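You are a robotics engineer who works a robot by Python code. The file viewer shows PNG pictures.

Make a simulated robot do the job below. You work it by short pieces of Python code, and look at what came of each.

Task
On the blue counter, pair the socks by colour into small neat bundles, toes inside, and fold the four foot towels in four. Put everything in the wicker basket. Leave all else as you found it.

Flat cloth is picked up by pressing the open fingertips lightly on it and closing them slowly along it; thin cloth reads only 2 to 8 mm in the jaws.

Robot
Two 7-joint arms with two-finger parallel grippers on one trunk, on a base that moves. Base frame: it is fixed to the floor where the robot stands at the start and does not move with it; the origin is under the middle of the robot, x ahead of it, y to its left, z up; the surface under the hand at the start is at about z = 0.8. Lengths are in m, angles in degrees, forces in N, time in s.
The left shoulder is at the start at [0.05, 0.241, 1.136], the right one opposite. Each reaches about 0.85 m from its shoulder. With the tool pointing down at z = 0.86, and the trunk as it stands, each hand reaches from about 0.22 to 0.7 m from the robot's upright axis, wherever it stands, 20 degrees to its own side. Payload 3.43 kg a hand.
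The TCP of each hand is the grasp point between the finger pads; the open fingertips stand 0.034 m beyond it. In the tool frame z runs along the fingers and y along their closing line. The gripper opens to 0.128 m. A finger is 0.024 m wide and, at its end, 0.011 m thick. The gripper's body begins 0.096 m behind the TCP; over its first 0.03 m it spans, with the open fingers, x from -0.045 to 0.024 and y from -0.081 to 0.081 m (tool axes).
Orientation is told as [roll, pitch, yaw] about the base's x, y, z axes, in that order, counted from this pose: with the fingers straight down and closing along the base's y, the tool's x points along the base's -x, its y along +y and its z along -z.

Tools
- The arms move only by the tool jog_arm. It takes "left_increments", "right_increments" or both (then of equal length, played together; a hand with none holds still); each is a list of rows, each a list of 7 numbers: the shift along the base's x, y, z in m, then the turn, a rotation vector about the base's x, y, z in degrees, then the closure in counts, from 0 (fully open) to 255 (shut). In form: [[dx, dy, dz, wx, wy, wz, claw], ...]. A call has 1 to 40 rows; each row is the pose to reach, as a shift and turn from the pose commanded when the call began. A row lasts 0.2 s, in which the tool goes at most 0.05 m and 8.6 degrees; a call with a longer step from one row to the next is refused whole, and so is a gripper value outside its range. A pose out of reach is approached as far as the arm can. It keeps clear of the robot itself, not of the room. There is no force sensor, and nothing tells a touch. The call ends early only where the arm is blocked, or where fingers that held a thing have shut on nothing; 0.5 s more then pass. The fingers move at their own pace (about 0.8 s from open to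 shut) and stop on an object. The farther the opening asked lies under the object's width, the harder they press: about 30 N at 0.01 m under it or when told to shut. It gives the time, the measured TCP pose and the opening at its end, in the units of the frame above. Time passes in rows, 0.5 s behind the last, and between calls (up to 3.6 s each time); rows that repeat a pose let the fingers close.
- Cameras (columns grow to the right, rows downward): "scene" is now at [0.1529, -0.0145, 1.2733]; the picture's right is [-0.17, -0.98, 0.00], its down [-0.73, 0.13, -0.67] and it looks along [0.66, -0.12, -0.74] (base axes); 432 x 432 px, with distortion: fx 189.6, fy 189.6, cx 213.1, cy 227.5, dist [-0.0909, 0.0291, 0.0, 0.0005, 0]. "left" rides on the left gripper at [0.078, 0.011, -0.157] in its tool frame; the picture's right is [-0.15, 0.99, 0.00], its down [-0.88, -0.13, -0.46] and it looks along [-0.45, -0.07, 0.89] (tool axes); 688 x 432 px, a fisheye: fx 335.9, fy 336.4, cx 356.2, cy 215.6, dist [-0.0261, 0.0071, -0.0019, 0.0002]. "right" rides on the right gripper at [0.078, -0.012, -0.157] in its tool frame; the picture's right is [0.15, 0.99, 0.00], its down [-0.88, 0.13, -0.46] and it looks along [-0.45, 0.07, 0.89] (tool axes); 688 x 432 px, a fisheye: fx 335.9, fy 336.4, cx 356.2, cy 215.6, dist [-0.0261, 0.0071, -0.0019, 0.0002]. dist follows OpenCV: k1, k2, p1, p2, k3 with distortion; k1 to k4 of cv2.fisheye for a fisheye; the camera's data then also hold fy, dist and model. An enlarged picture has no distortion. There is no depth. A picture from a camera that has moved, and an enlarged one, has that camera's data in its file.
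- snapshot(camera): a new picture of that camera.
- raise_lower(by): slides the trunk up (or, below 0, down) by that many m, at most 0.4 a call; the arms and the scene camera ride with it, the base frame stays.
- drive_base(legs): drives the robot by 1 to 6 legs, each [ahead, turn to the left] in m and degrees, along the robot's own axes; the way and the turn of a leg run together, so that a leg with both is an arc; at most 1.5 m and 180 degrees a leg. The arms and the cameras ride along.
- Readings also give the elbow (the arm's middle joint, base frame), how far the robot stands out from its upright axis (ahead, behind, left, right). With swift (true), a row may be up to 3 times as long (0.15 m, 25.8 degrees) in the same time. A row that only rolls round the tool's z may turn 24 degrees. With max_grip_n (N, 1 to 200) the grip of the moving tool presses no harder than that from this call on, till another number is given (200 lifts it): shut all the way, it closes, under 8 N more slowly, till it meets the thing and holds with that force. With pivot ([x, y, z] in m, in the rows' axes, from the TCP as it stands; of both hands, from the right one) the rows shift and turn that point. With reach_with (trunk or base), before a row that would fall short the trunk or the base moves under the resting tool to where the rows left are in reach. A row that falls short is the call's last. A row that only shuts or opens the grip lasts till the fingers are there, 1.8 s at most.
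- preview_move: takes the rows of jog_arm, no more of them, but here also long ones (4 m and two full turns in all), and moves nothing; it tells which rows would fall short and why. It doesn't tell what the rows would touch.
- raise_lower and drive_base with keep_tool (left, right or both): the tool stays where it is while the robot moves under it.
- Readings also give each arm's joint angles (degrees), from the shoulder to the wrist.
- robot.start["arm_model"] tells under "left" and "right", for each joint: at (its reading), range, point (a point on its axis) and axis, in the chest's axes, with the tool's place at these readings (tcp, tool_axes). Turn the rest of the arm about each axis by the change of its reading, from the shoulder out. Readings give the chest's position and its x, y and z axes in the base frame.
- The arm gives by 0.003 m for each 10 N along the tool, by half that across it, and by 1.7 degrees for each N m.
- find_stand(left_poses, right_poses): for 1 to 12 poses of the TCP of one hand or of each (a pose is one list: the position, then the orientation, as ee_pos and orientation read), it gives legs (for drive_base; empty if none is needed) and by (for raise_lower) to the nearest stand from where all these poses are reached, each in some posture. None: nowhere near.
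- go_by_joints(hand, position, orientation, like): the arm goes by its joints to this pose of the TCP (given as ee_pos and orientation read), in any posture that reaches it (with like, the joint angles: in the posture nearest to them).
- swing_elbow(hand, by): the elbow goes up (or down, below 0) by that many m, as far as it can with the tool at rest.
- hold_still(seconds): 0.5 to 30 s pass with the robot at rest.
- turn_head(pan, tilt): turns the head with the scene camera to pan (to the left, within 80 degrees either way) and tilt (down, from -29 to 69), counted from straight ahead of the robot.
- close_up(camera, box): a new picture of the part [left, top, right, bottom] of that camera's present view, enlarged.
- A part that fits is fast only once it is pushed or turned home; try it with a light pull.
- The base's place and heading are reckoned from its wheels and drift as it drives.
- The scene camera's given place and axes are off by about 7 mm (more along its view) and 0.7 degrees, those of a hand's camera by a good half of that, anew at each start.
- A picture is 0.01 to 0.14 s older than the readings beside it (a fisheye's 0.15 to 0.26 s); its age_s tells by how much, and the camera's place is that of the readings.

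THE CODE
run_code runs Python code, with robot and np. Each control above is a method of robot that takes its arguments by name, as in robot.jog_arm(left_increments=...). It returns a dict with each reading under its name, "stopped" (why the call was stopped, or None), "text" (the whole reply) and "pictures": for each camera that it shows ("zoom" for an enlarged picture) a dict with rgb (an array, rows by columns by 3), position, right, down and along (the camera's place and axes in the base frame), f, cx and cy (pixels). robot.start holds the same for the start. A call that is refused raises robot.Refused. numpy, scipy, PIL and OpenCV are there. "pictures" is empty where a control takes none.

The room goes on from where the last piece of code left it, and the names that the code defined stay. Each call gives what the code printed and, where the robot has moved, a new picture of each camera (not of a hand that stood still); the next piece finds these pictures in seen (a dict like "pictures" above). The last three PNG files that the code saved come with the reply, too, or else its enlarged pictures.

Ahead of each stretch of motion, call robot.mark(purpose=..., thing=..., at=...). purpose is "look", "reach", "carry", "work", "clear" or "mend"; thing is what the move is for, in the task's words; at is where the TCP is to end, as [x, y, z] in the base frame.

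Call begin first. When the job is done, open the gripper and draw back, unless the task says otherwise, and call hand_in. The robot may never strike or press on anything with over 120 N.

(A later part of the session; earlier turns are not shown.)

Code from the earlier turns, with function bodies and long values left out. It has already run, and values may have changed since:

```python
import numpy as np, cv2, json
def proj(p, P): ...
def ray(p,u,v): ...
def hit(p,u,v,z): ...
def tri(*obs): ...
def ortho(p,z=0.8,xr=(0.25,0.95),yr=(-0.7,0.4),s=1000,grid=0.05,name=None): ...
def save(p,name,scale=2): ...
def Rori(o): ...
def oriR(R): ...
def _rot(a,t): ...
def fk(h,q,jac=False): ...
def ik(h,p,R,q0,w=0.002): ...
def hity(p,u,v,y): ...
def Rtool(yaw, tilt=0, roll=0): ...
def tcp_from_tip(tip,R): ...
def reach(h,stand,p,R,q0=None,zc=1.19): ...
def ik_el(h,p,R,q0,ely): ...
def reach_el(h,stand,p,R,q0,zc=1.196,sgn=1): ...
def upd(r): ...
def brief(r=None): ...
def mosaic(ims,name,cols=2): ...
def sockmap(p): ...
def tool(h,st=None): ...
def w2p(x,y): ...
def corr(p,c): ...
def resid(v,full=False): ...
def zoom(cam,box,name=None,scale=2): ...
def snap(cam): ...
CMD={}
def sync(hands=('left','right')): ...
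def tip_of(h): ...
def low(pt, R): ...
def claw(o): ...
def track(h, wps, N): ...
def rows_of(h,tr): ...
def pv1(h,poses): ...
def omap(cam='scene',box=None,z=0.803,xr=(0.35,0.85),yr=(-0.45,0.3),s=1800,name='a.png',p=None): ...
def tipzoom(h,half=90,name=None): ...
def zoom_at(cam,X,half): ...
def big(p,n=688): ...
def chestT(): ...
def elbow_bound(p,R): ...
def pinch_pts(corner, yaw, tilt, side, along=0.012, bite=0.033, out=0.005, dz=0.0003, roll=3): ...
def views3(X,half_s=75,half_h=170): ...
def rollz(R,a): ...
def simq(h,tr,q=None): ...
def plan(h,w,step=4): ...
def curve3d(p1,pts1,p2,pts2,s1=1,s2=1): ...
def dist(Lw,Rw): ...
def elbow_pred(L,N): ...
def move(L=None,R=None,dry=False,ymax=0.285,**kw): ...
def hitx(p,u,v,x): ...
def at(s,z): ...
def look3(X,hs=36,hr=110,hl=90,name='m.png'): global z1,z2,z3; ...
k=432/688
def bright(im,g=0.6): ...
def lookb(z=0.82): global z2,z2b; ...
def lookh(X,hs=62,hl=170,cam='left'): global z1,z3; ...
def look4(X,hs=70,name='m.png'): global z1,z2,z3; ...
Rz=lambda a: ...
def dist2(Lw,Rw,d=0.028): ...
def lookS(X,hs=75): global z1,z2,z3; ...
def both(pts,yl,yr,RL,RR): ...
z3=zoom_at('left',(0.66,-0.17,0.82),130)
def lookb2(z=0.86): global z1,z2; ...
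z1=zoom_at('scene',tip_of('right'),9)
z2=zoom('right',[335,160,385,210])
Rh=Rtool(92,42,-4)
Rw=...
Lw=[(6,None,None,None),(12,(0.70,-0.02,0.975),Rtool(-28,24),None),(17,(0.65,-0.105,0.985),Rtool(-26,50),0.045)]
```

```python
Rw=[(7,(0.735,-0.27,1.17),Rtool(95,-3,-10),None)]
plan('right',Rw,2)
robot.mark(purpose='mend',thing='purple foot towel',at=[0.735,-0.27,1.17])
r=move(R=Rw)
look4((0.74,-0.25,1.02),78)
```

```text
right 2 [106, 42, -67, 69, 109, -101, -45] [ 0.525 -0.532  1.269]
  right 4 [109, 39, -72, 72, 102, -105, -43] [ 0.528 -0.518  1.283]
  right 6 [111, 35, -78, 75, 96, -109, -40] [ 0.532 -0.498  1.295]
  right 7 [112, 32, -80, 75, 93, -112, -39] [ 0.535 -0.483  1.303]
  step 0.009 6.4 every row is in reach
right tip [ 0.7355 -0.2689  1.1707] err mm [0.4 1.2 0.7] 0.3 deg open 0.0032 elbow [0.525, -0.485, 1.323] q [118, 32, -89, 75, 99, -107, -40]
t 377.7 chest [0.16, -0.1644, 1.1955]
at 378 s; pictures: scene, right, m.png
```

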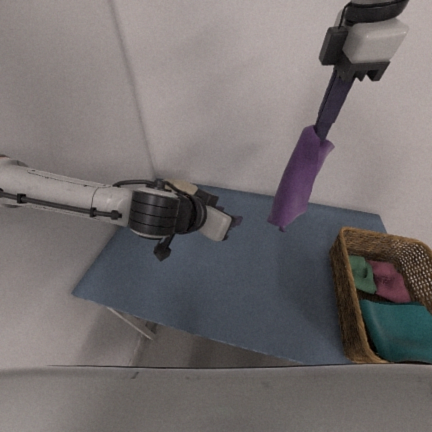

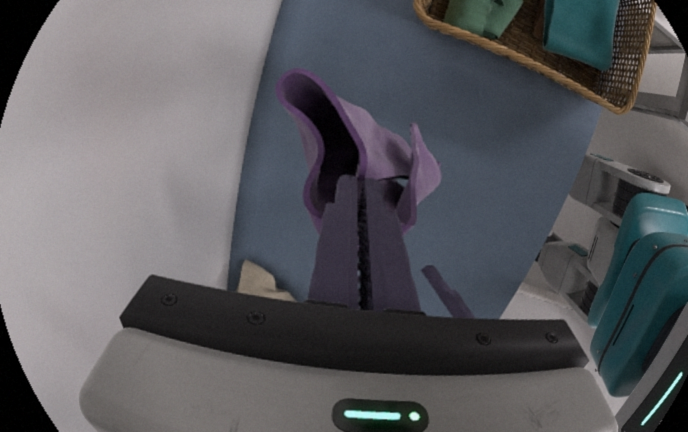

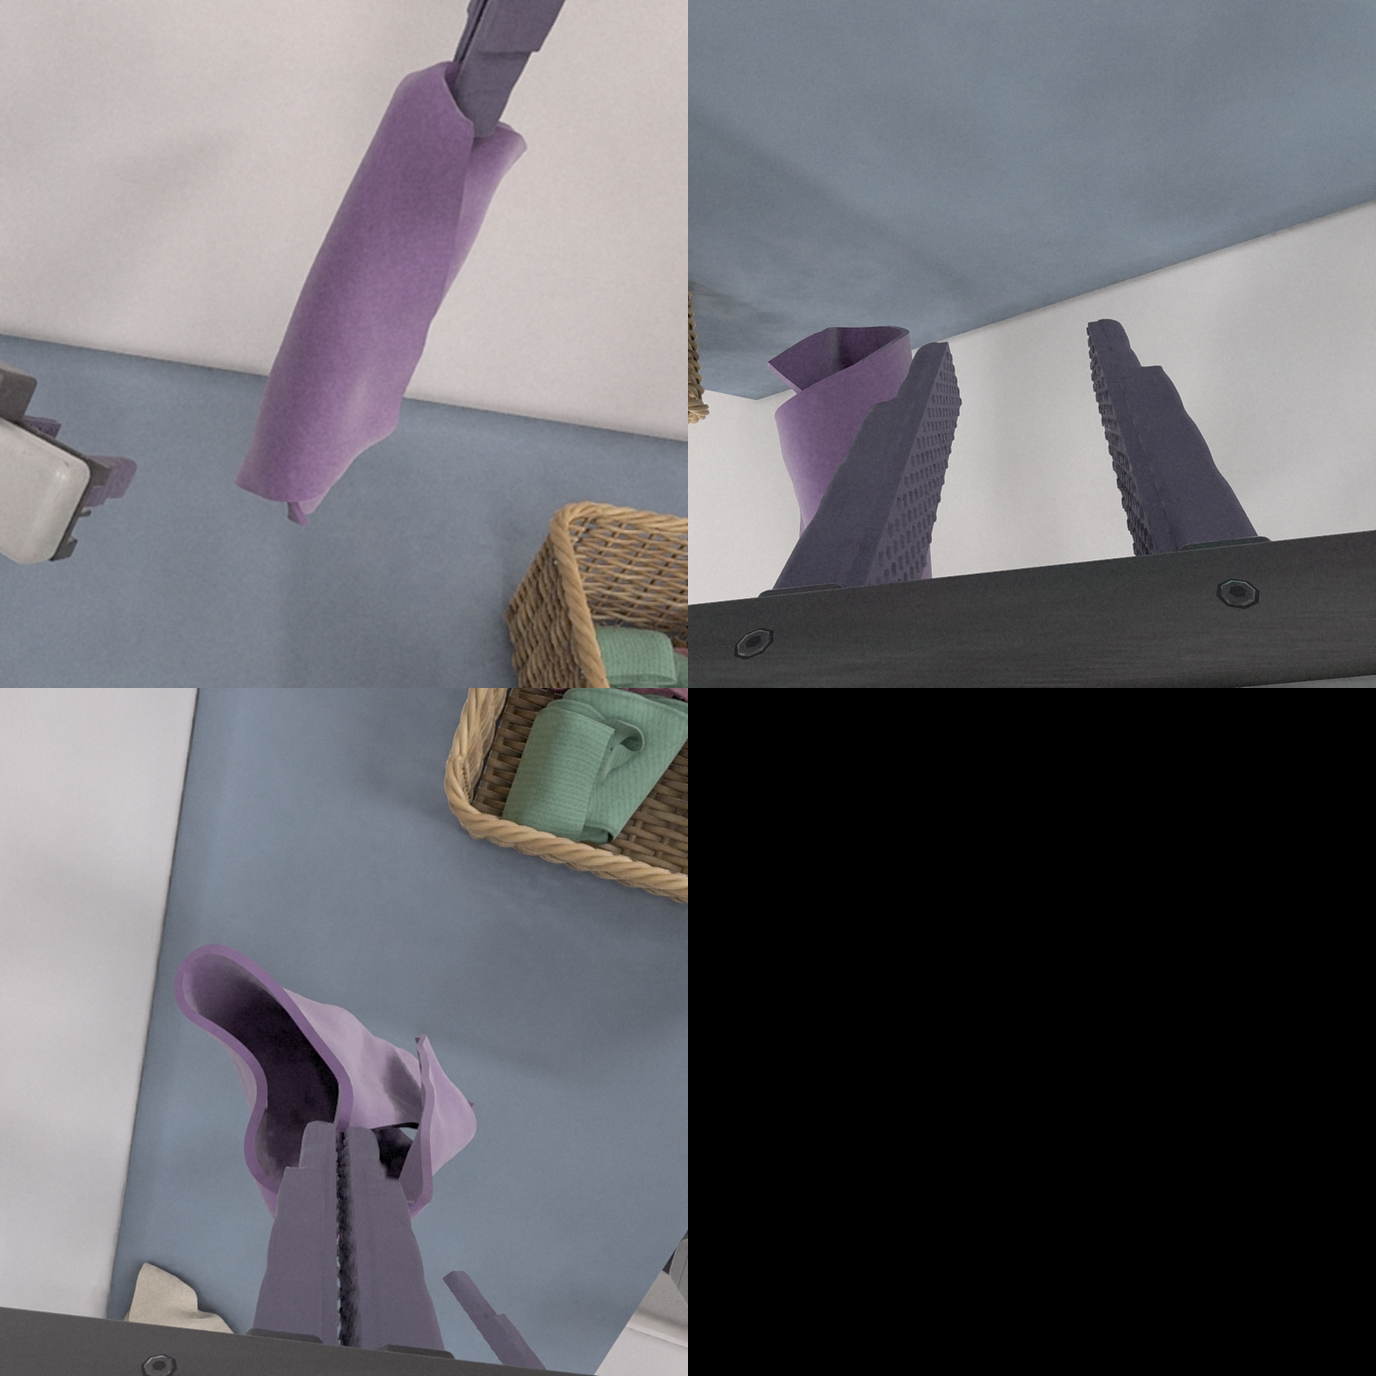

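```python
za=zoom('scene',[295,110,345,160]); zb=zoom('scene',[262,175,322,240]); zc=zoom('right',[385,105,455,235]); zd=zoom('left',[215,150,325,260])
mosaic([bright(big(za),0.6),bright(big(zb),0.6),bright(zc['rgb'],0.6),bright(zd['rgb'],0.6)],'m.png')
```

```text
at 381 s; pictures: m.png
```

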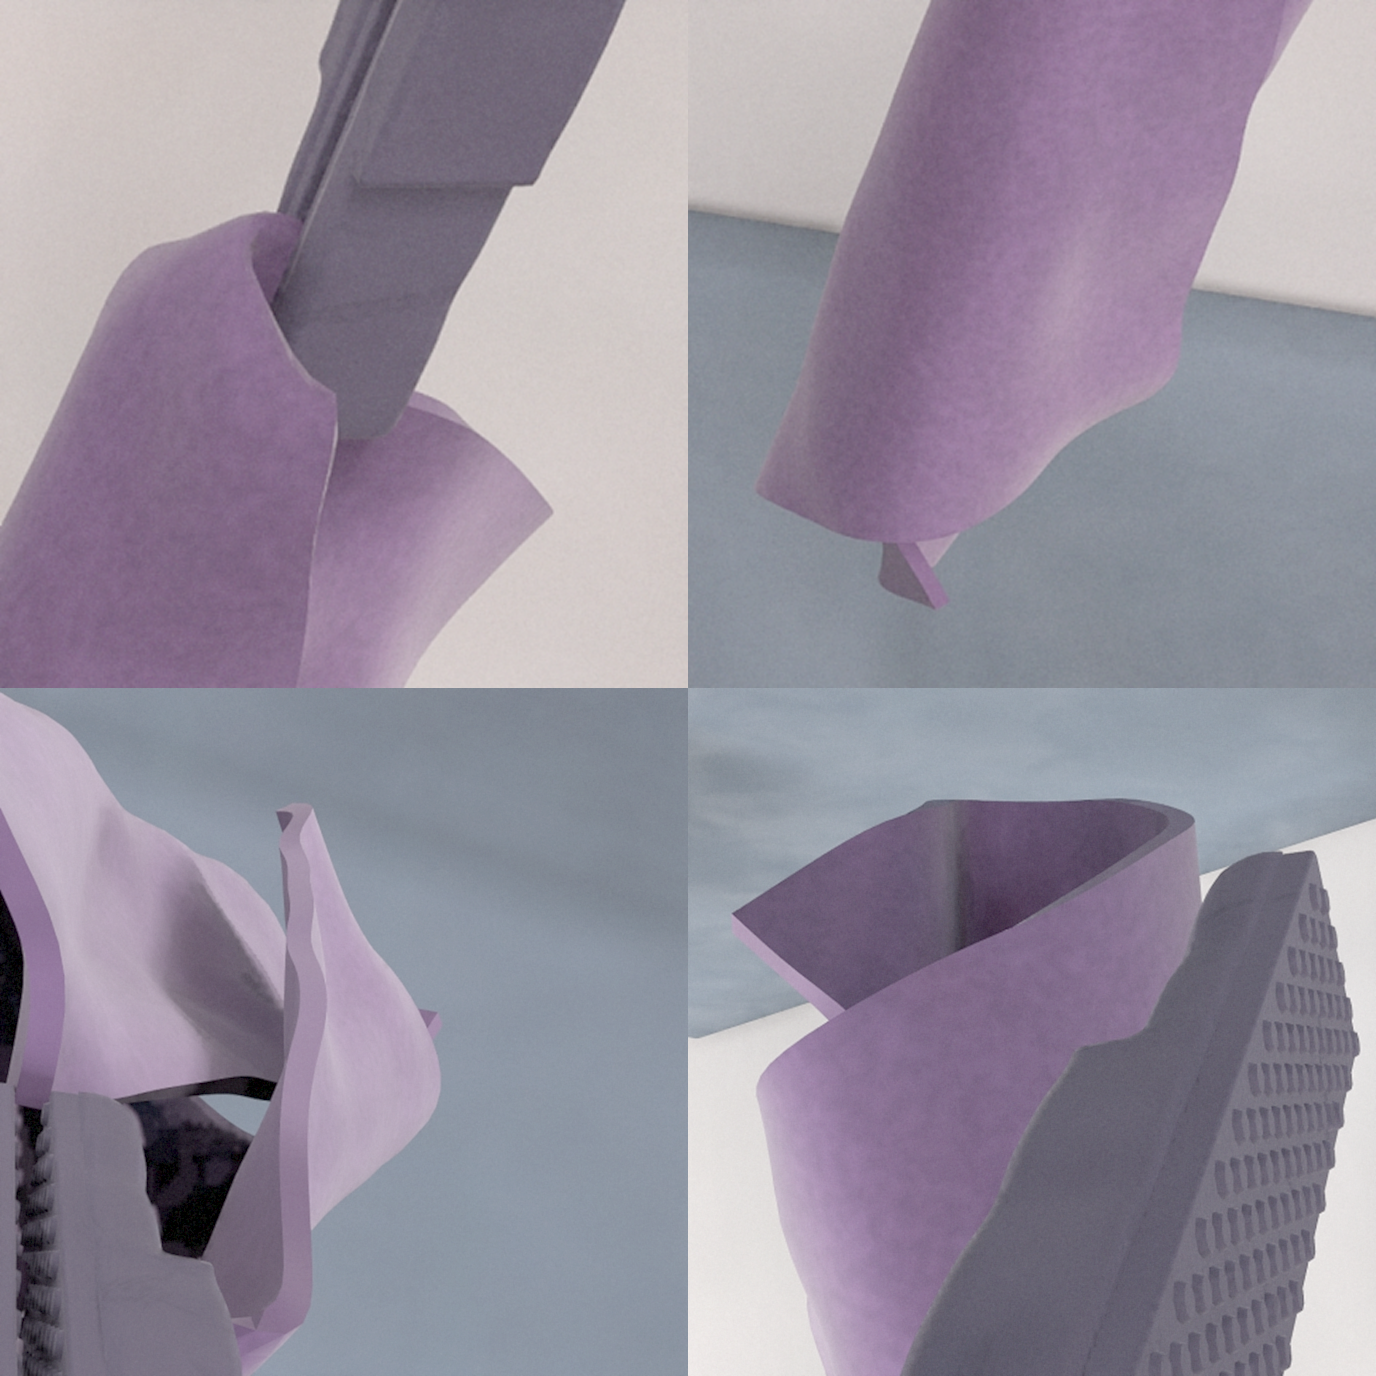

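```python
D2,e=tri((zb,(938-688)*k,606*k),(zd,735-688,915-688),(zc,438,1018-688)); print('D2',D2,e)
D1,e=tri((zb,(1172-688)*k,378*k),(zc,290,812-688)); print('D1',D1,e)
print('D2 edge up'); curve3d(zd,[(790-688,968-688),(838-688,1012-688)],zb,[(938-688,606),(900-688,548),(880-688,510)],1,k)
print('D2 bottom'); curve3d(zd,[(800-688,868-688),(860-688,833-688),(930-688,803-688)],zb,[(938-688,606),(882-688,582),(882-688,545),(860-688,480)],1,k)
print('outer bottom edge'); curve3d(zd,[(1190-688,822-688),(1100-688,870-688),(1000-688,930-688),(900-688,985-688),(800-688,1040-688),(760-688,1085-688)],zb,[(757-688,490),(820-688,525),(880-688,541),(950-688,535),(1020-688,497),(1075-688,437),(1140-688,402),(1172-688,378)],1,k)
print('kink',tri((za,335*k,395*k),(zc,300,1325-688)))
```

```text
D2 [ 0.65698595 -0.25431333  0.94239598] [0.0015074639310994505, 0.0010876629812783271, 0.0009521065650728956]
D1 [ 0.70708069 -0.30047725  0.99012409] [0.003447781679071531, 0.003447781679071488]
D2 edge up
   (102, 280) [ 0.662 -0.247  0.951] 0.0
   (150, 324) [ 0.665 -0.24   0.959] 0.0
D2 bottom
   (112, 180) [ 0.67  -0.255  0.93 ] 0.0
   (172, 145) [ 0.679 -0.251  0.923] 0.0
   (242, 115) [ 0.693 -0.25   0.914] 0.0
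outer bottom edge
   (502, 134) [ 0.713 -0.212  0.922] 0.0024
   (412, 182) [ 0.853 -0.363  0.853] 0.0
   (312, 242) [ 0.764 -0.309  0.905] 0.0001
   (212, 297) [ 0.664 -0.225  0.959] 0.0
   (112, 352) [ 0.673 -0.259  0.958] 0.0
   (72, 397) [ 0.653 -0.242  0.972] 0.0
kink (array([ 0.69737614, -0.26336553,  1.18496045]), [0.0020002283103718915, 0.0020002283103719098])
at 381 s; pictures: none, as the robot has not moved
```

```python
Rw=[(8,(0.745,-0.255,1.18),Rtool(35,12,2),None),(16,(0.76,-0.19,1.185),Rtool(-22,16,10),None)]
Lw=[(8,None,None,None),(16,(0.655,-0.125,1.02),Rtool(-18,60),0.034)]
plan('right',Rw,3); plan('left',Lw,4)
robot.mark(purpose='mend',thing='purple foot towel',at=[0.76,-0.19,1.185])
r=move(L=Lw,R=Rw)
look4((0.75,-0.18,1.05),60)
```

```text
right 3 [118, 33, -89, 72, 102, -106, -19] [ 0.524 -0.49   1.321]
  right 6 [118, 34, -89, 71, 104, -104, 2] [ 0.523 -0.494  1.321]
  right 9 [118, 35, -89, 72, 105, -100, 25] [ 0.521 -0.498  1.322]
  right 12 [120, 31, -91, 73, 103, -97, 50] [ 0.523 -0.478  1.332]
  right 15 [121, 25, -94, 72, 101, -95, 75] [ 0.525 -0.452  1.343]
  right 16 [122, 24, -95, 72, 100, -95, 83] [ 0.524 -0.447  1.346]
  step 0.012 7.7 every row is in reach
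  left 4 [98, 29, -106, 124, 39, -55, 78] [0.403 0.272 1.229]
  left 8 [98, 29, -106, 124, 39, -55, 78] [0.403 0.272 1.229]
  left 12 [96, 27, -104, 126, 31, -63, 86] [0.413 0.259 1.22 ]
  left 16 [94, 23, -103, 127, 25, -71, 92] [0.425 0.242 1.214]
  step 0.007 1.6 every row is in reach
left tip [ 0.6546 -0.1241  1.0199] err mm [-0.4  1.  -0.1] 0.3 deg open 0.0353 elbow [0.424, 0.244, 1.214] q [94, 23, -103, 127, 25, -71, 92]
right tip [ 0.76   -0.1891  1.1858] err mm [-0.2  1.1  0.7] 0.5 deg open 0.0029 elbow [0.518, -0.446, 1.358] q [124, 24, -99, 72, 103, -92, 82]
t 384.2 chest [0.16, -0.1641, 1.1964]
at 385 s; pictures: scene, right, left, m.png
```

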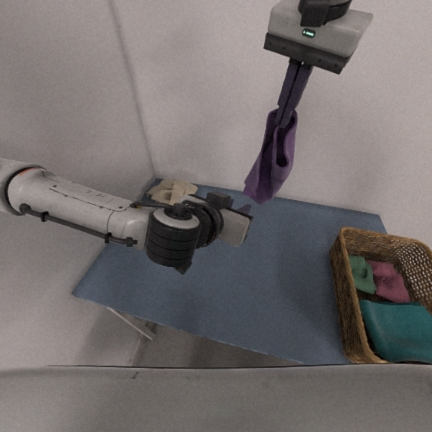

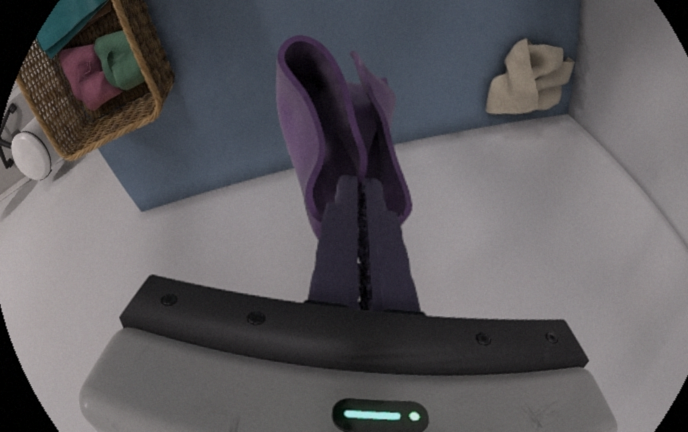

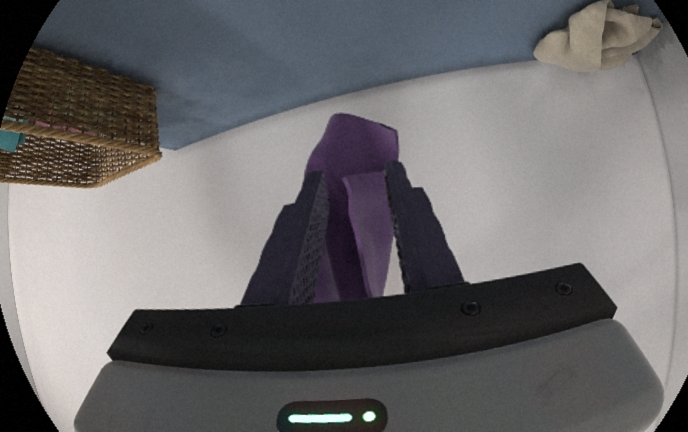

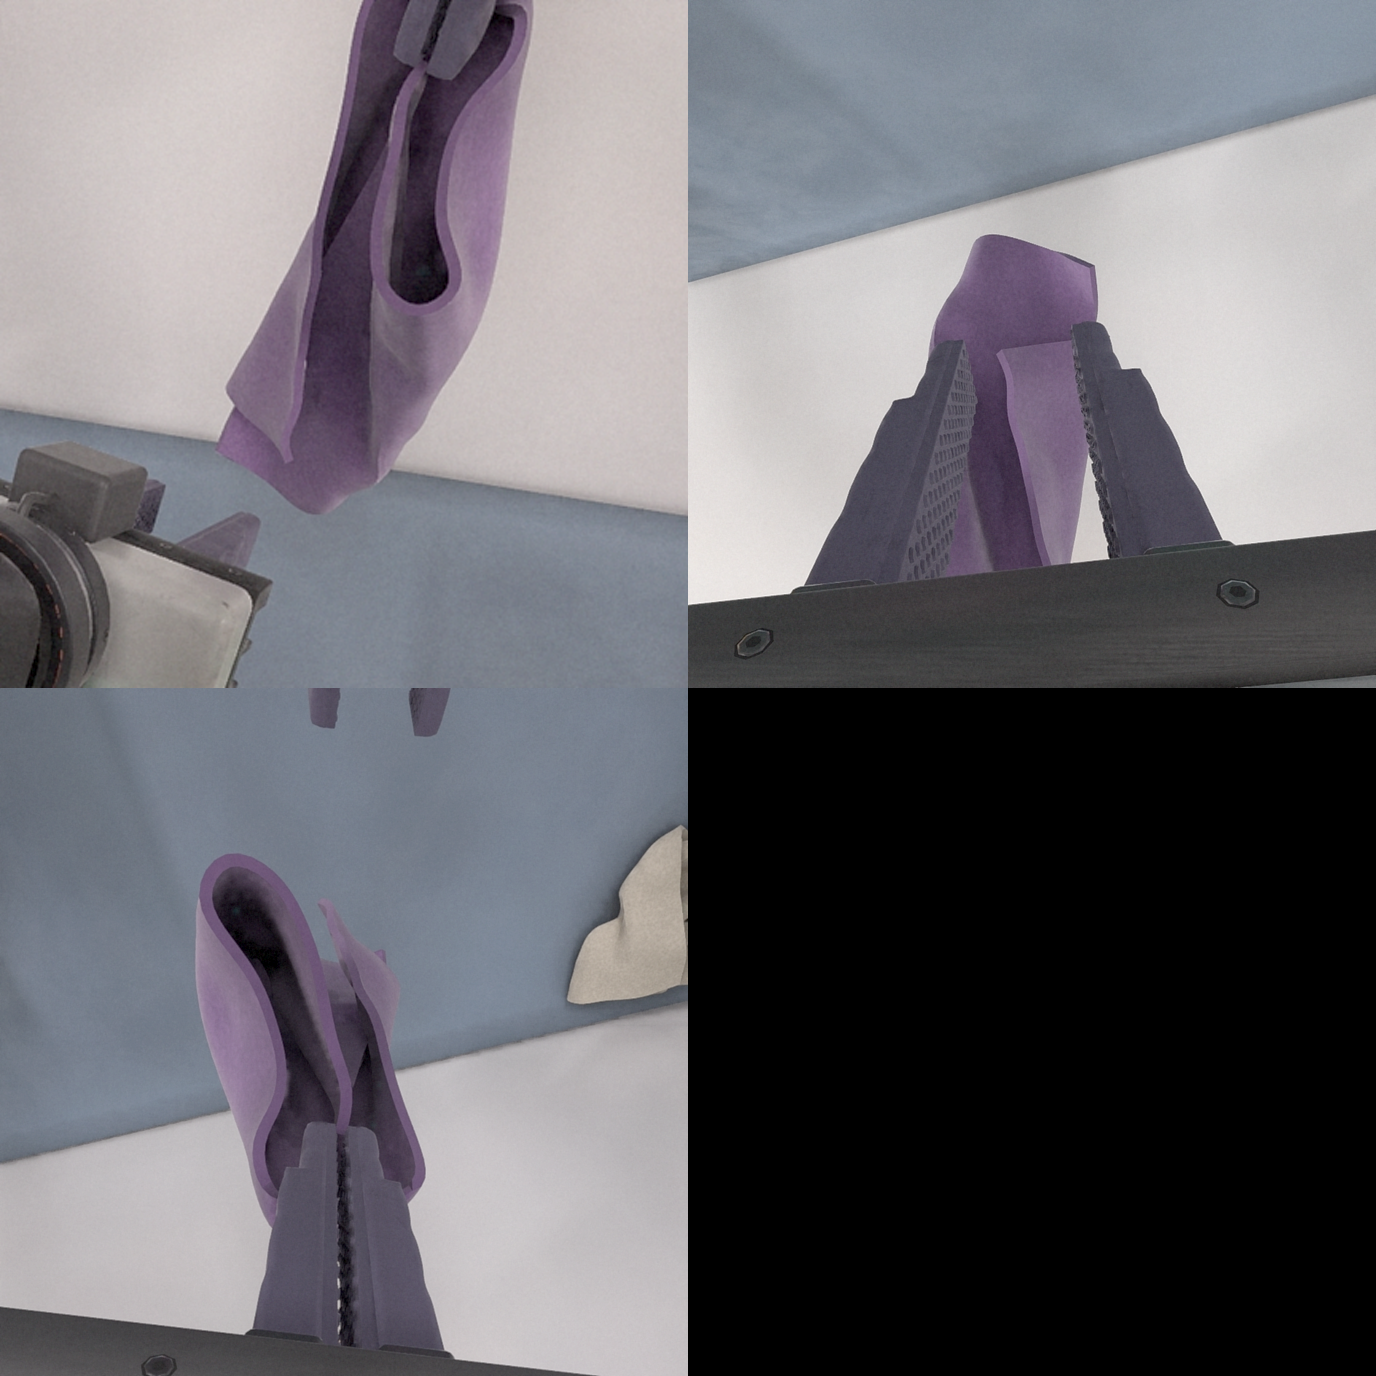

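```python
ze=zoom('scene',[238,145,298,208]); zd=zoom('left',[290,110,430,290]); zc=zoom('right',[320,30,410,130])
mosaic([bright(big(ze),0.6),bright(zd['rgb'],0.6),bright(zc['rgb'],0.6)],'m.png')
```

```text
at 386 s; pictures: m.png
```

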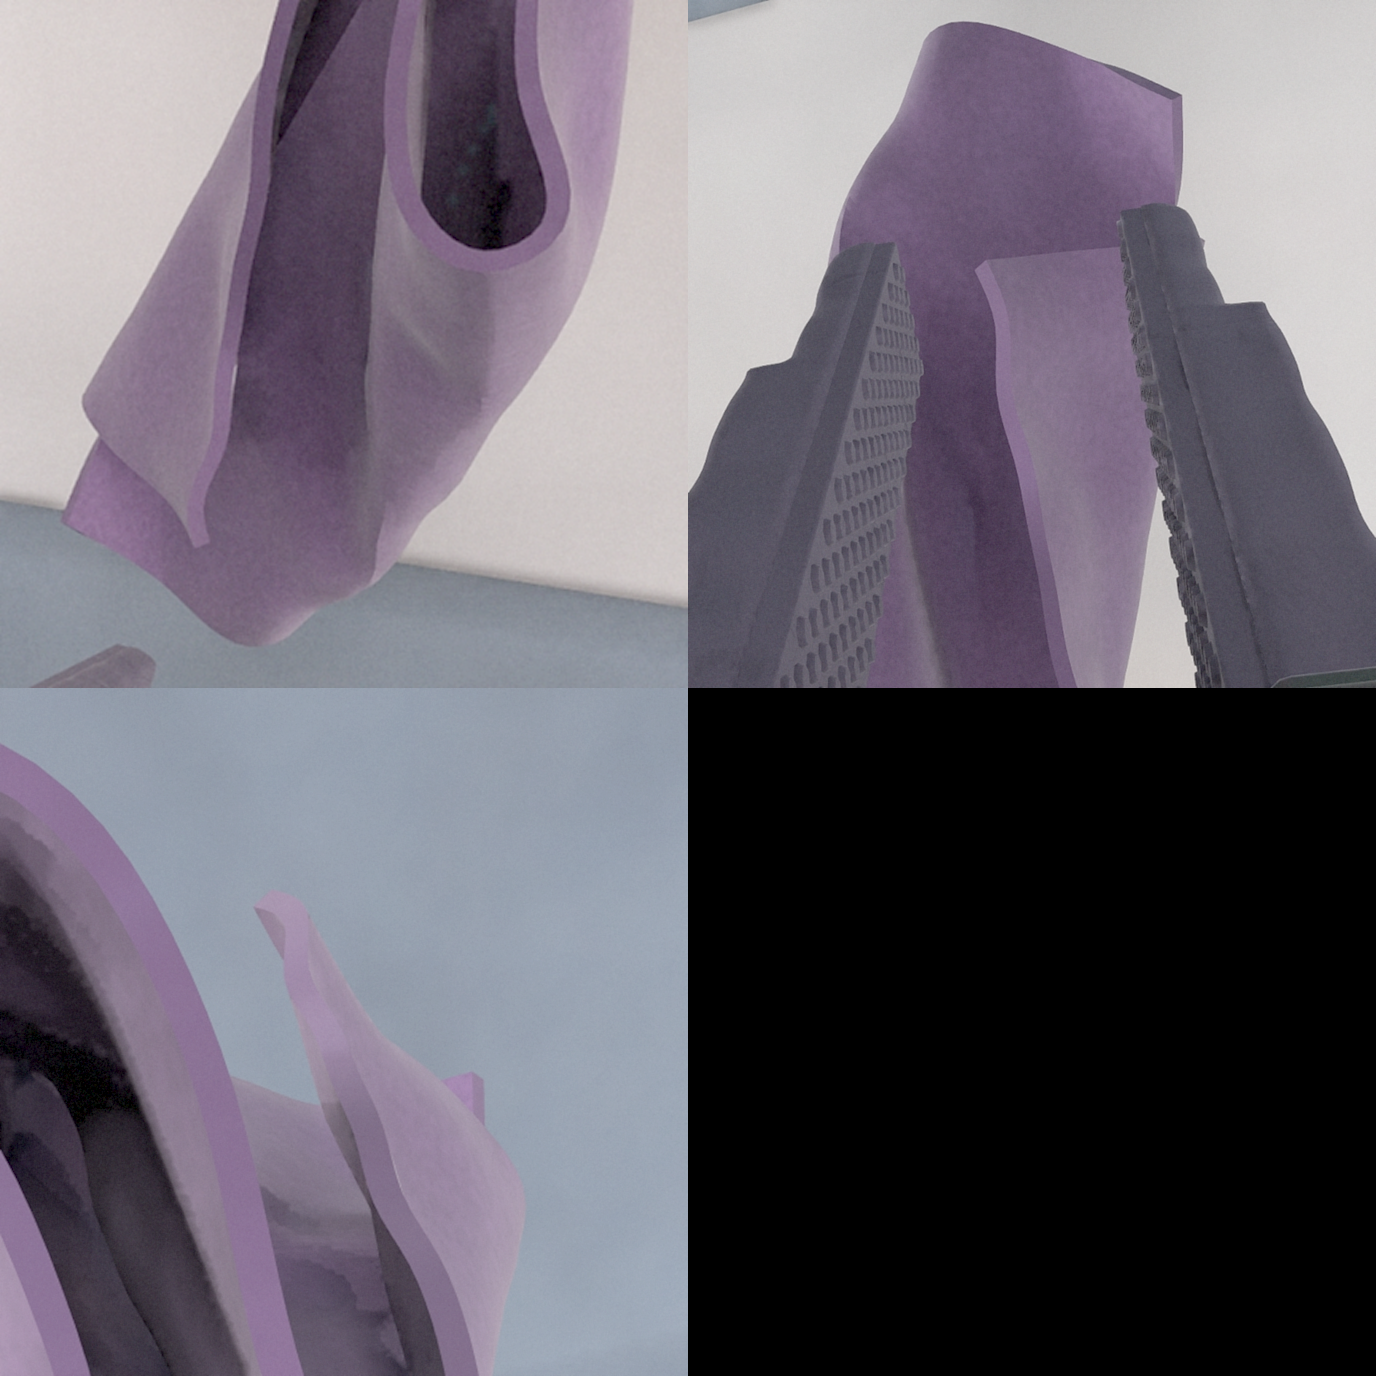

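```python
C2,e=tri((ze,201*k,545*k),(zd,982-688,265),(zc,265,900-688)); print(C2,e)
Eb=curve3d(zd,[(1040-688,256),(1110-688,248)],ze,[(193,547),(185,520),(160,490),(130,465),(100,435),(84,400)],1,k)
Ea=curve3d(zd,[(1003-688,330),(1012-688,420),(1040-688,540)],ze,[(201,545),(198,500),(215,450),(225,380),(240,280),(258,180)],1,k)
tl=tip_of('left'); Rl=CMD['left']['R']
for X in [C2]+Eb+Ea: print((Rl.T@(X-tl)).round(4))
print('D2',tri((ze,64*k,520*k),(zd,1178-688,97),(zc,476,1076-688)))
print('inner fold',tri((ze,250*k,645*k),(zd,965-688,22)))
```

```text
[ 0.73616912 -0.16378772  0.99833493] [0.0014744155284770613, 0.0007704356364465722, 0.0013099590829169408]
   (352, 256) [ 0.753 -0.155  0.996] 0.0001
   (422, 248) [ 0.771 -0.142  0.995] 0.0001
   (315, 330) [ 0.739 -0.162  1.015] 0.0
   (324, 420) [ 0.739 -0.162  1.037] 0.0
   (352, 540) [ 0.744 -0.161  1.067] 0.0001
[-0.0258 -0.0118  0.0881]
[-0.0308  0.0015  0.1005]
[-0.0358  0.0194  0.1129]
[-0.0415 -0.0091  0.0819]
[-0.0603 -0.0096  0.0705]
[-0.0881 -0.0067  0.0595]
D2 (array([ 0.79869573, -0.1259798 ,  0.95092892]), [0.0013740634013559001, 0.0006443207785068344, 0.0007817711994141832])
inner fold (array([ 0.79768957, -0.18897778,  0.91285737]), [0.003073684942030016, 0.003073684942029916])
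at 386 s; pictures: none, as the robot has not moved
```

```python
Rl=Rtool(8,77,0); tg=np.array([0.7645,-0.152,1.010])
Lw=[(5,tg-0.055*Rl[:,2]+[0,-0.006,0],Rl,0.036),(8,tg,None,None),(11,None,None,0.0),(13,None,None,None)]
plan('left',Lw,3)
robot.mark(purpose='mend',thing='corner of the purple foot towel',at=list(map(float,tg)))
r=move(L=Lw)
ze=zoom('scene',[228,140,298,213]); zd=zoom('left',[290,110,430,290]); zc=zoom('right',[310,10,430,150])
mosaic([bright(big(ze),0.6),bright(zd['rgb'],0.6),bright(zc['rgb'],0.6)],'m.png')
```

```text
left 3 [88, 4, -105, 115, 13, -94, 104] [0.463 0.148 1.181]
  left 6 [85, -7, -107, 97, 8, -97, 108] [0.468 0.091 1.162]
  left 9 [84, -6, -108, 91, 8, -91, 107] [0.468 0.096 1.16 ]
  left 12 [84, -6, -108, 91, 8, -91, 107] [0.468 0.096 1.16 ]
  left 13 [84, -6, -108, 91, 8, -91, 107] [0.468 0.096 1.16 ]
  step 0.024 6.2 every row is in reach
left tip [ 0.7643 -0.1508  1.0095] err mm [-0.2  1.1 -0.5] 0.1 deg open 0.0043 elbow [0.468, 0.096, 1.162] q [85, -6, -108, 91, 8, -91, 108]
t 394.7 chest [0.16, -0.1642, 1.1948]
at 395 s; pictures: scene, left, m.png
```

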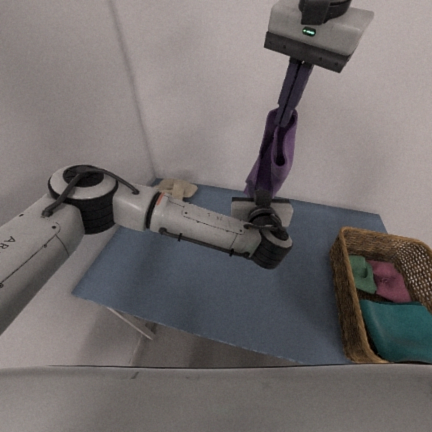

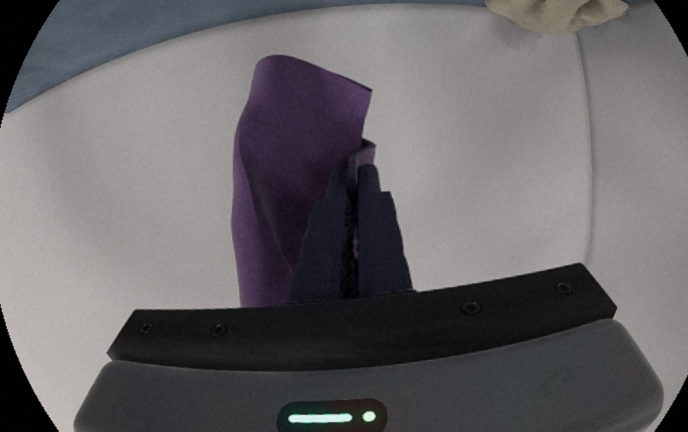

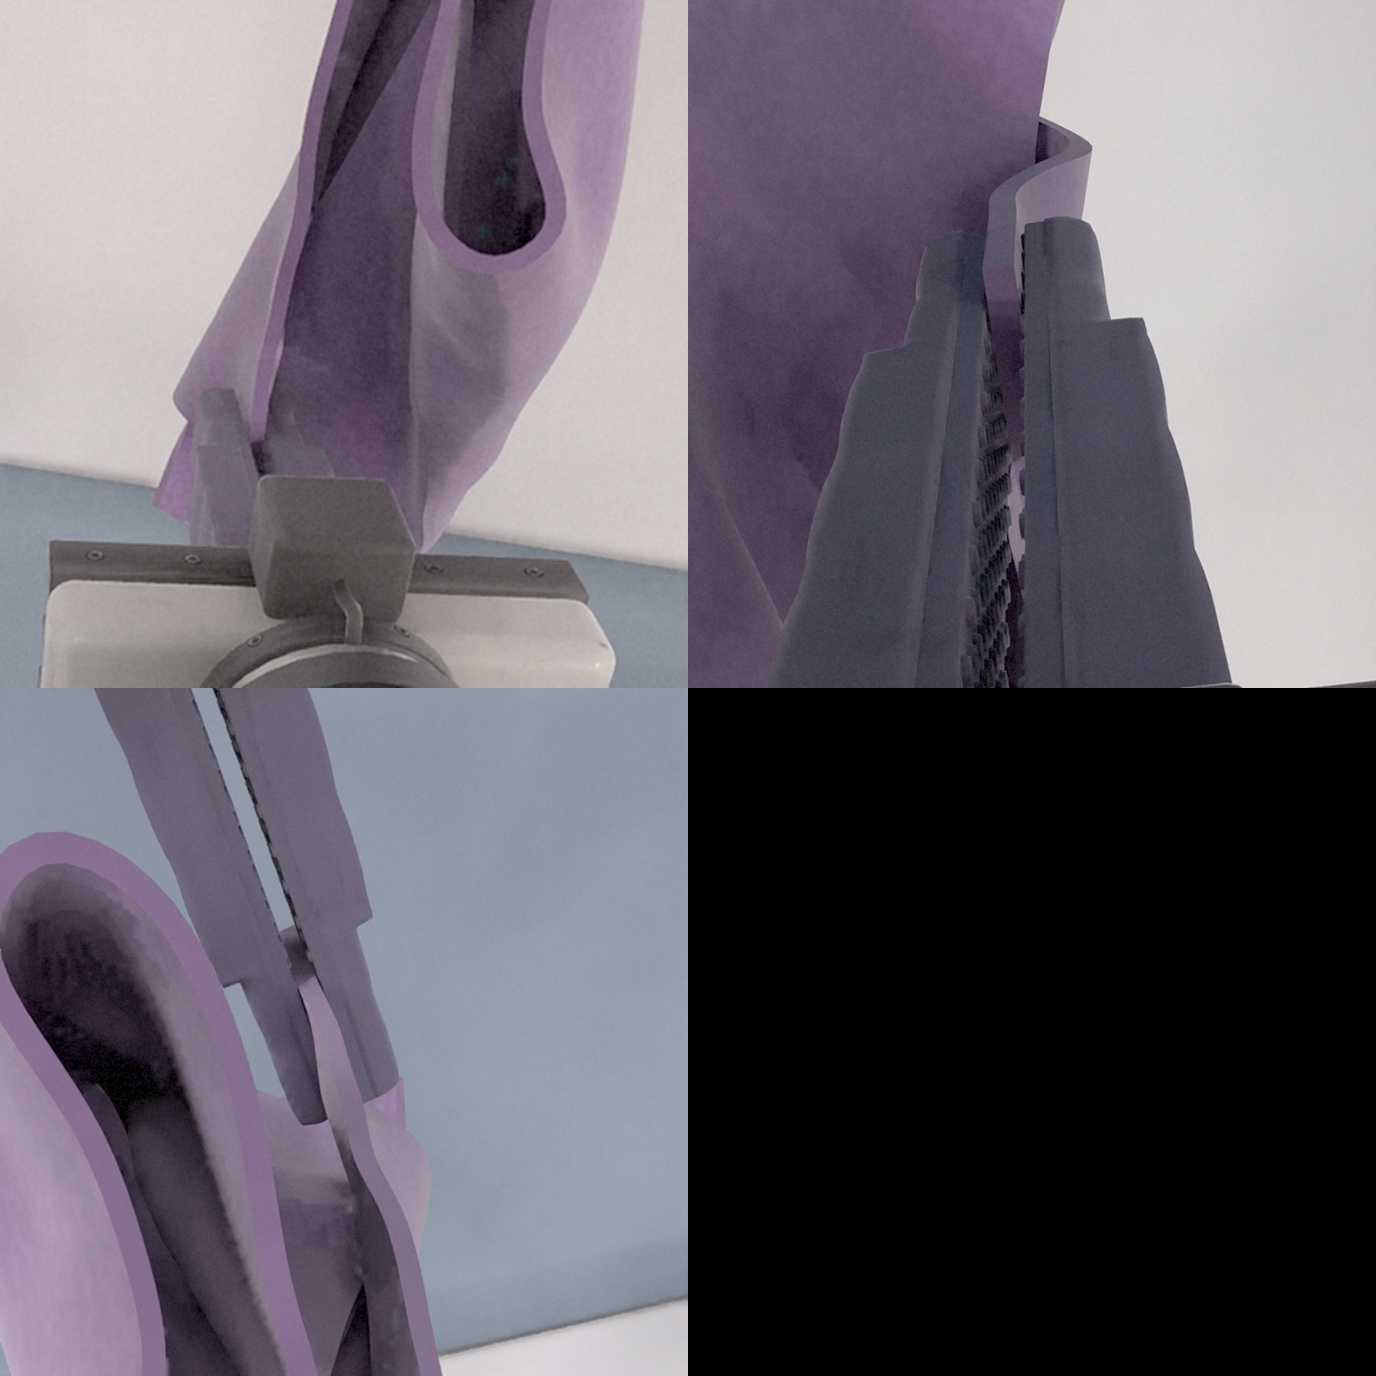

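```python
Lh=Rtool(-62,2,25)
Lw=[(6,(0.75,-0.08,1.06),rollz(Rtool(-5,52),22),None),(13,(0.735,-0.07,1.195),Lh,None),(16,(0.735,-0.07,1.215),None,None)]
Rw=[(6,(0.765,-0.255,1.15),Rtool(-12,16,5),None),(12,(0.755,-0.235,1.085),Rtool(0,18,0),None),(13,None,None,0.0),(15,(0.755,-0.235,1.088),None,0.04),(21,(0.68,-0.27,1.09),Rtool(12,32,0),None)]
dist2(Lw,Rw); plan('left',Lw,3); plan('right',Rw,3); move(L=Lw,R=Rw,dry=True)
```

```text
tips [0.178 0.177 0.18  0.188 0.197 0.197 0.188 0.178 0.173 0.174 0.183 0.192
 0.199 0.204 0.207 0.21  0.215 0.222 0.231 0.239 0.242]
edge [0.196 0.193 0.194 0.2   0.207 0.206 0.195 0.182 0.174 0.174 0.181 0.189
 0.195 0.2   0.203 0.207 0.212 0.22  0.229 0.238 0.243]
  left 3 [95, 7, -105, 103, 24, -78, 89] [0.458 0.166 1.215]
  left 6 [105, 18, -101, 104, 50, -66, 62] [0.429 0.215 1.272]
  left 9 [115, 13, -97, 89, 79, -73, 26] [0.422 0.189 1.322]
  left 12 [121, 1, -93, 63, 94, -90, -8] [0.424 0.121 1.353]
  left 15 [123, -7, -93, 48, 96, -97, -21] [0.422 0.08  1.361]
  left 16 [123, -7, -93, 47, 96, -97, -21] [0.421 0.078 1.362]
  step 0.025 7.3 every row is in reach
  right 3 [124, 29, -101, 75, 104, -92, 75] [ 0.515 -0.471  1.351]
  right 6 [123, 34, -102, 79, 102, -91, 68] [ 0.513 -0.496  1.338]
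  right 9 [120, 34, -103, 85, 100, -88, 67] [ 0.519 -0.498  1.326]
  right 12 [119, 34, -104, 88, 97, -85, 64] [ 0.523 -0.495  1.318]
  right 15 [119, 34, -104, 88, 97, -85, 64] [ 0.523 -0.495  1.319]
  right 18 [122, 44, -104, 108, 91, -82, 68] [ 0.498 -0.547  1.316]
  right 21 [125, 54, -104, 124, 85, -79, 70] [ 0.468 -0.591  1.304]
  step 0.021 3.1 every row is in reach
left elbow y bound 0.221, predicted+margin 0.221 at row 6, hand ext 0.022
left rows 21 max step 0.025 m 7.3 deg
right rows 21 max step 0.021 m 3.1 deg
preview: every row is in reach
at 395 s; pictures: scene
```

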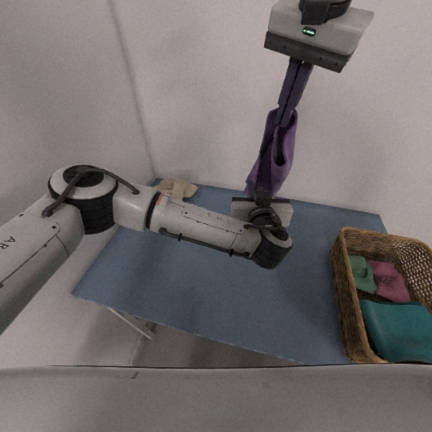

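```python
robot.mark(purpose='mend',thing='purple foot towel',at=[0.735,-0.07,1.215])
r=move(L=Lw,R=Rw)
def look5(X,hs=78):
    global z1,z2,z3
    z1=zoom_at('scene',X,hs); z2=zoom('right',[250,0,688,330]); z3=zoom('left',[200,0,520,300])
    mosaic([bright(big(z1),0.7),bright(z2['rgb'],0.7),bright(z3['rgb'],0.7)],'m.png')
look5((0.73,-0.08,1.04))
```

```text
left tip [ 0.7349 -0.0693  1.2148] err mm [-0.2  0.7 -0.3] 0.2 deg open 0.0043 elbow [0.422, 0.08, 1.361] q [123, -7, -92, 48, 95, -97, -21]
right tip [ 0.6802 -0.2694  1.091 ] err mm [0.  0.5 0.9] 0.5 deg open 0.04 elbow [0.469, -0.591, 1.304] q [125, 54, -104, 124, 85, -80, 70]
t 399.3 chest [0.1599, -0.1644, 1.195]
at 400 s; pictures: scene, right, left, m.png
```

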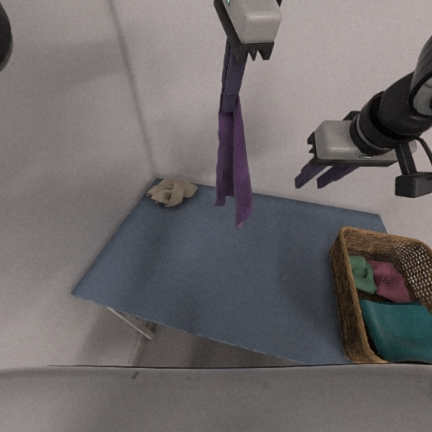

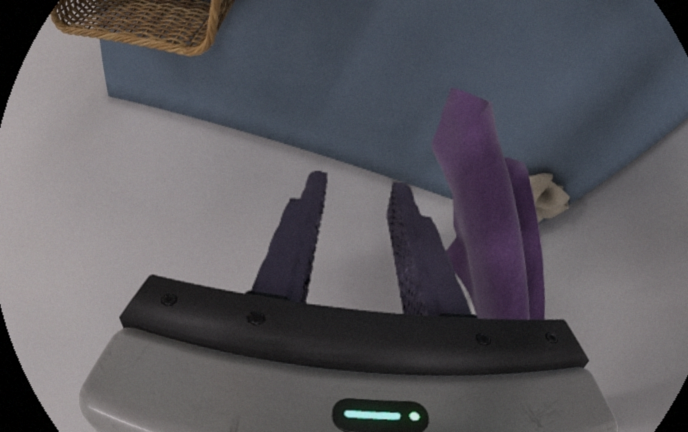

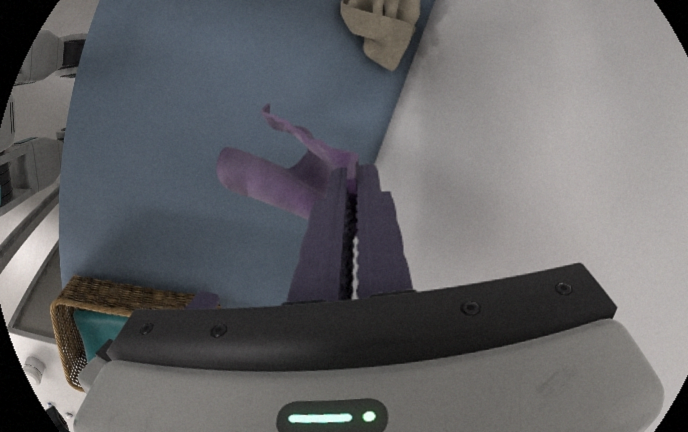

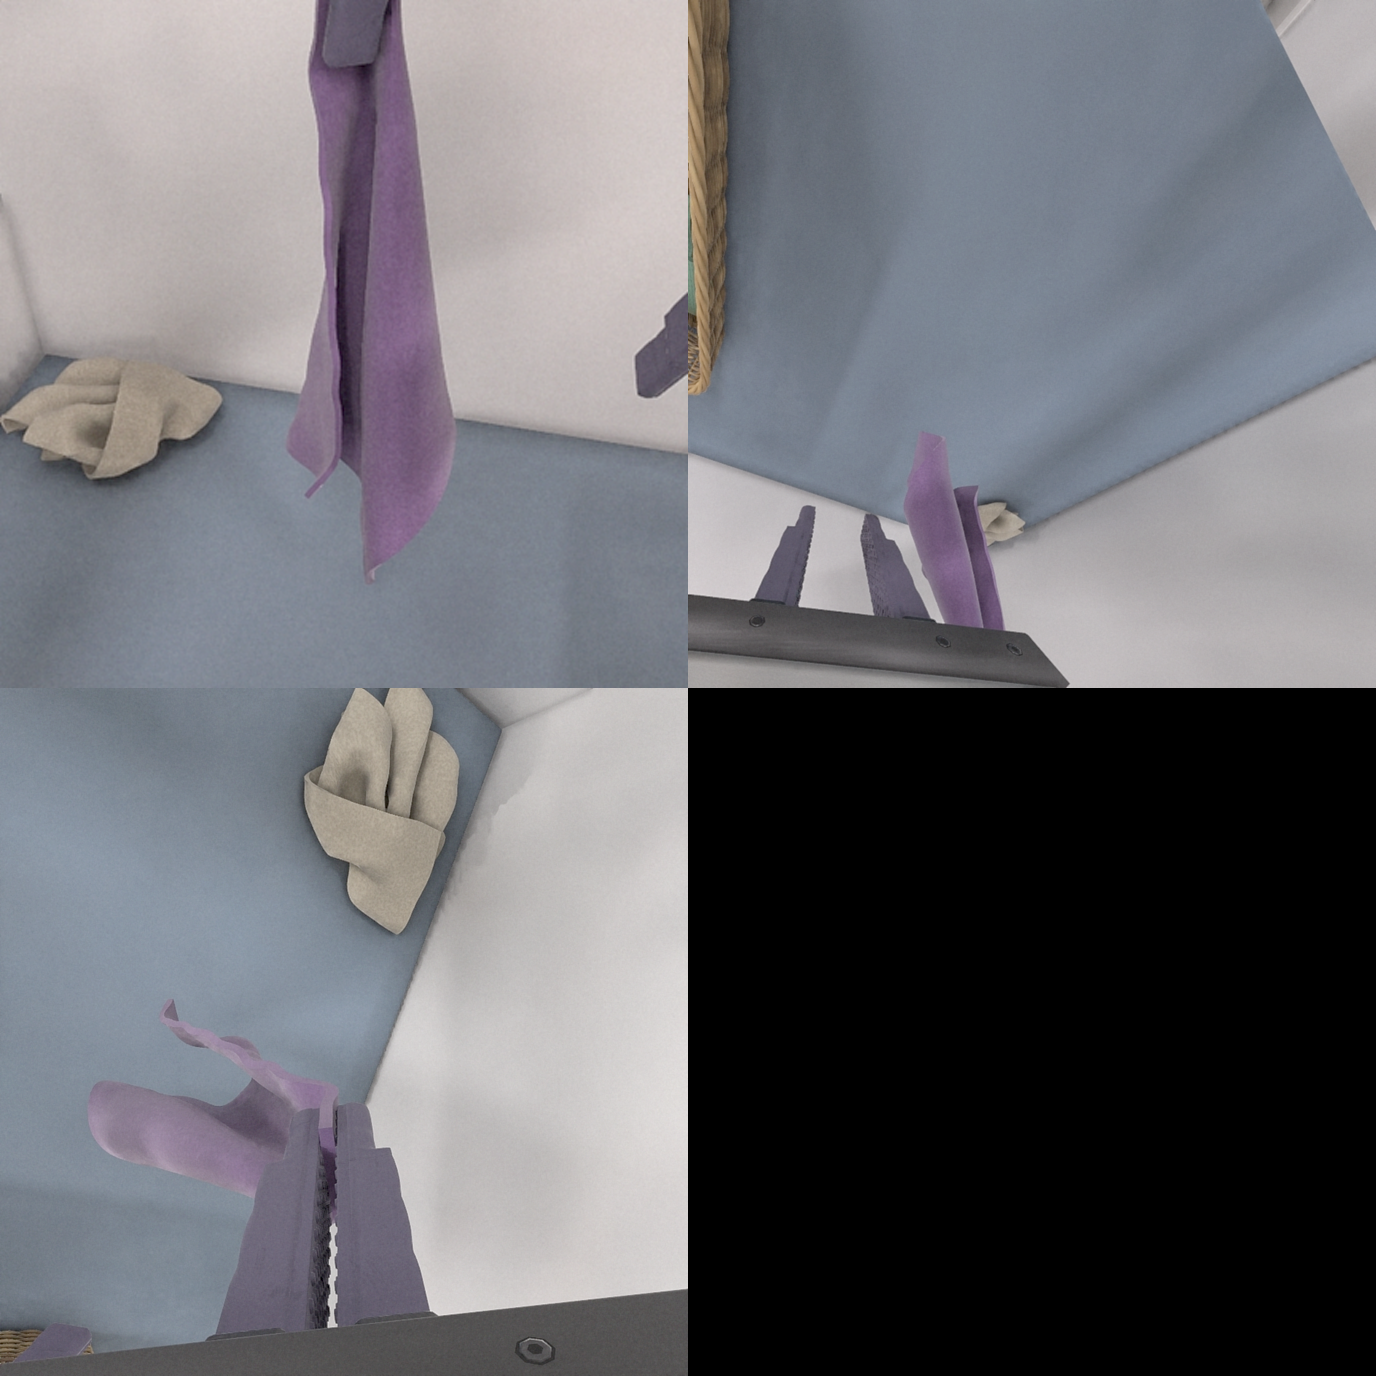

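```python
ze=zoom('scene',[200,165,265,232]); zc=zoom('right',[420,70,570,250]); zd=zoom('left',[205,90,365,220])
mosaic([bright(big(ze),0.6),bright(zc['rgb'],0.6),bright(zd['rgb'],0.6)],'m.png')
```

```text
at 404 s; pictures: m.png
```

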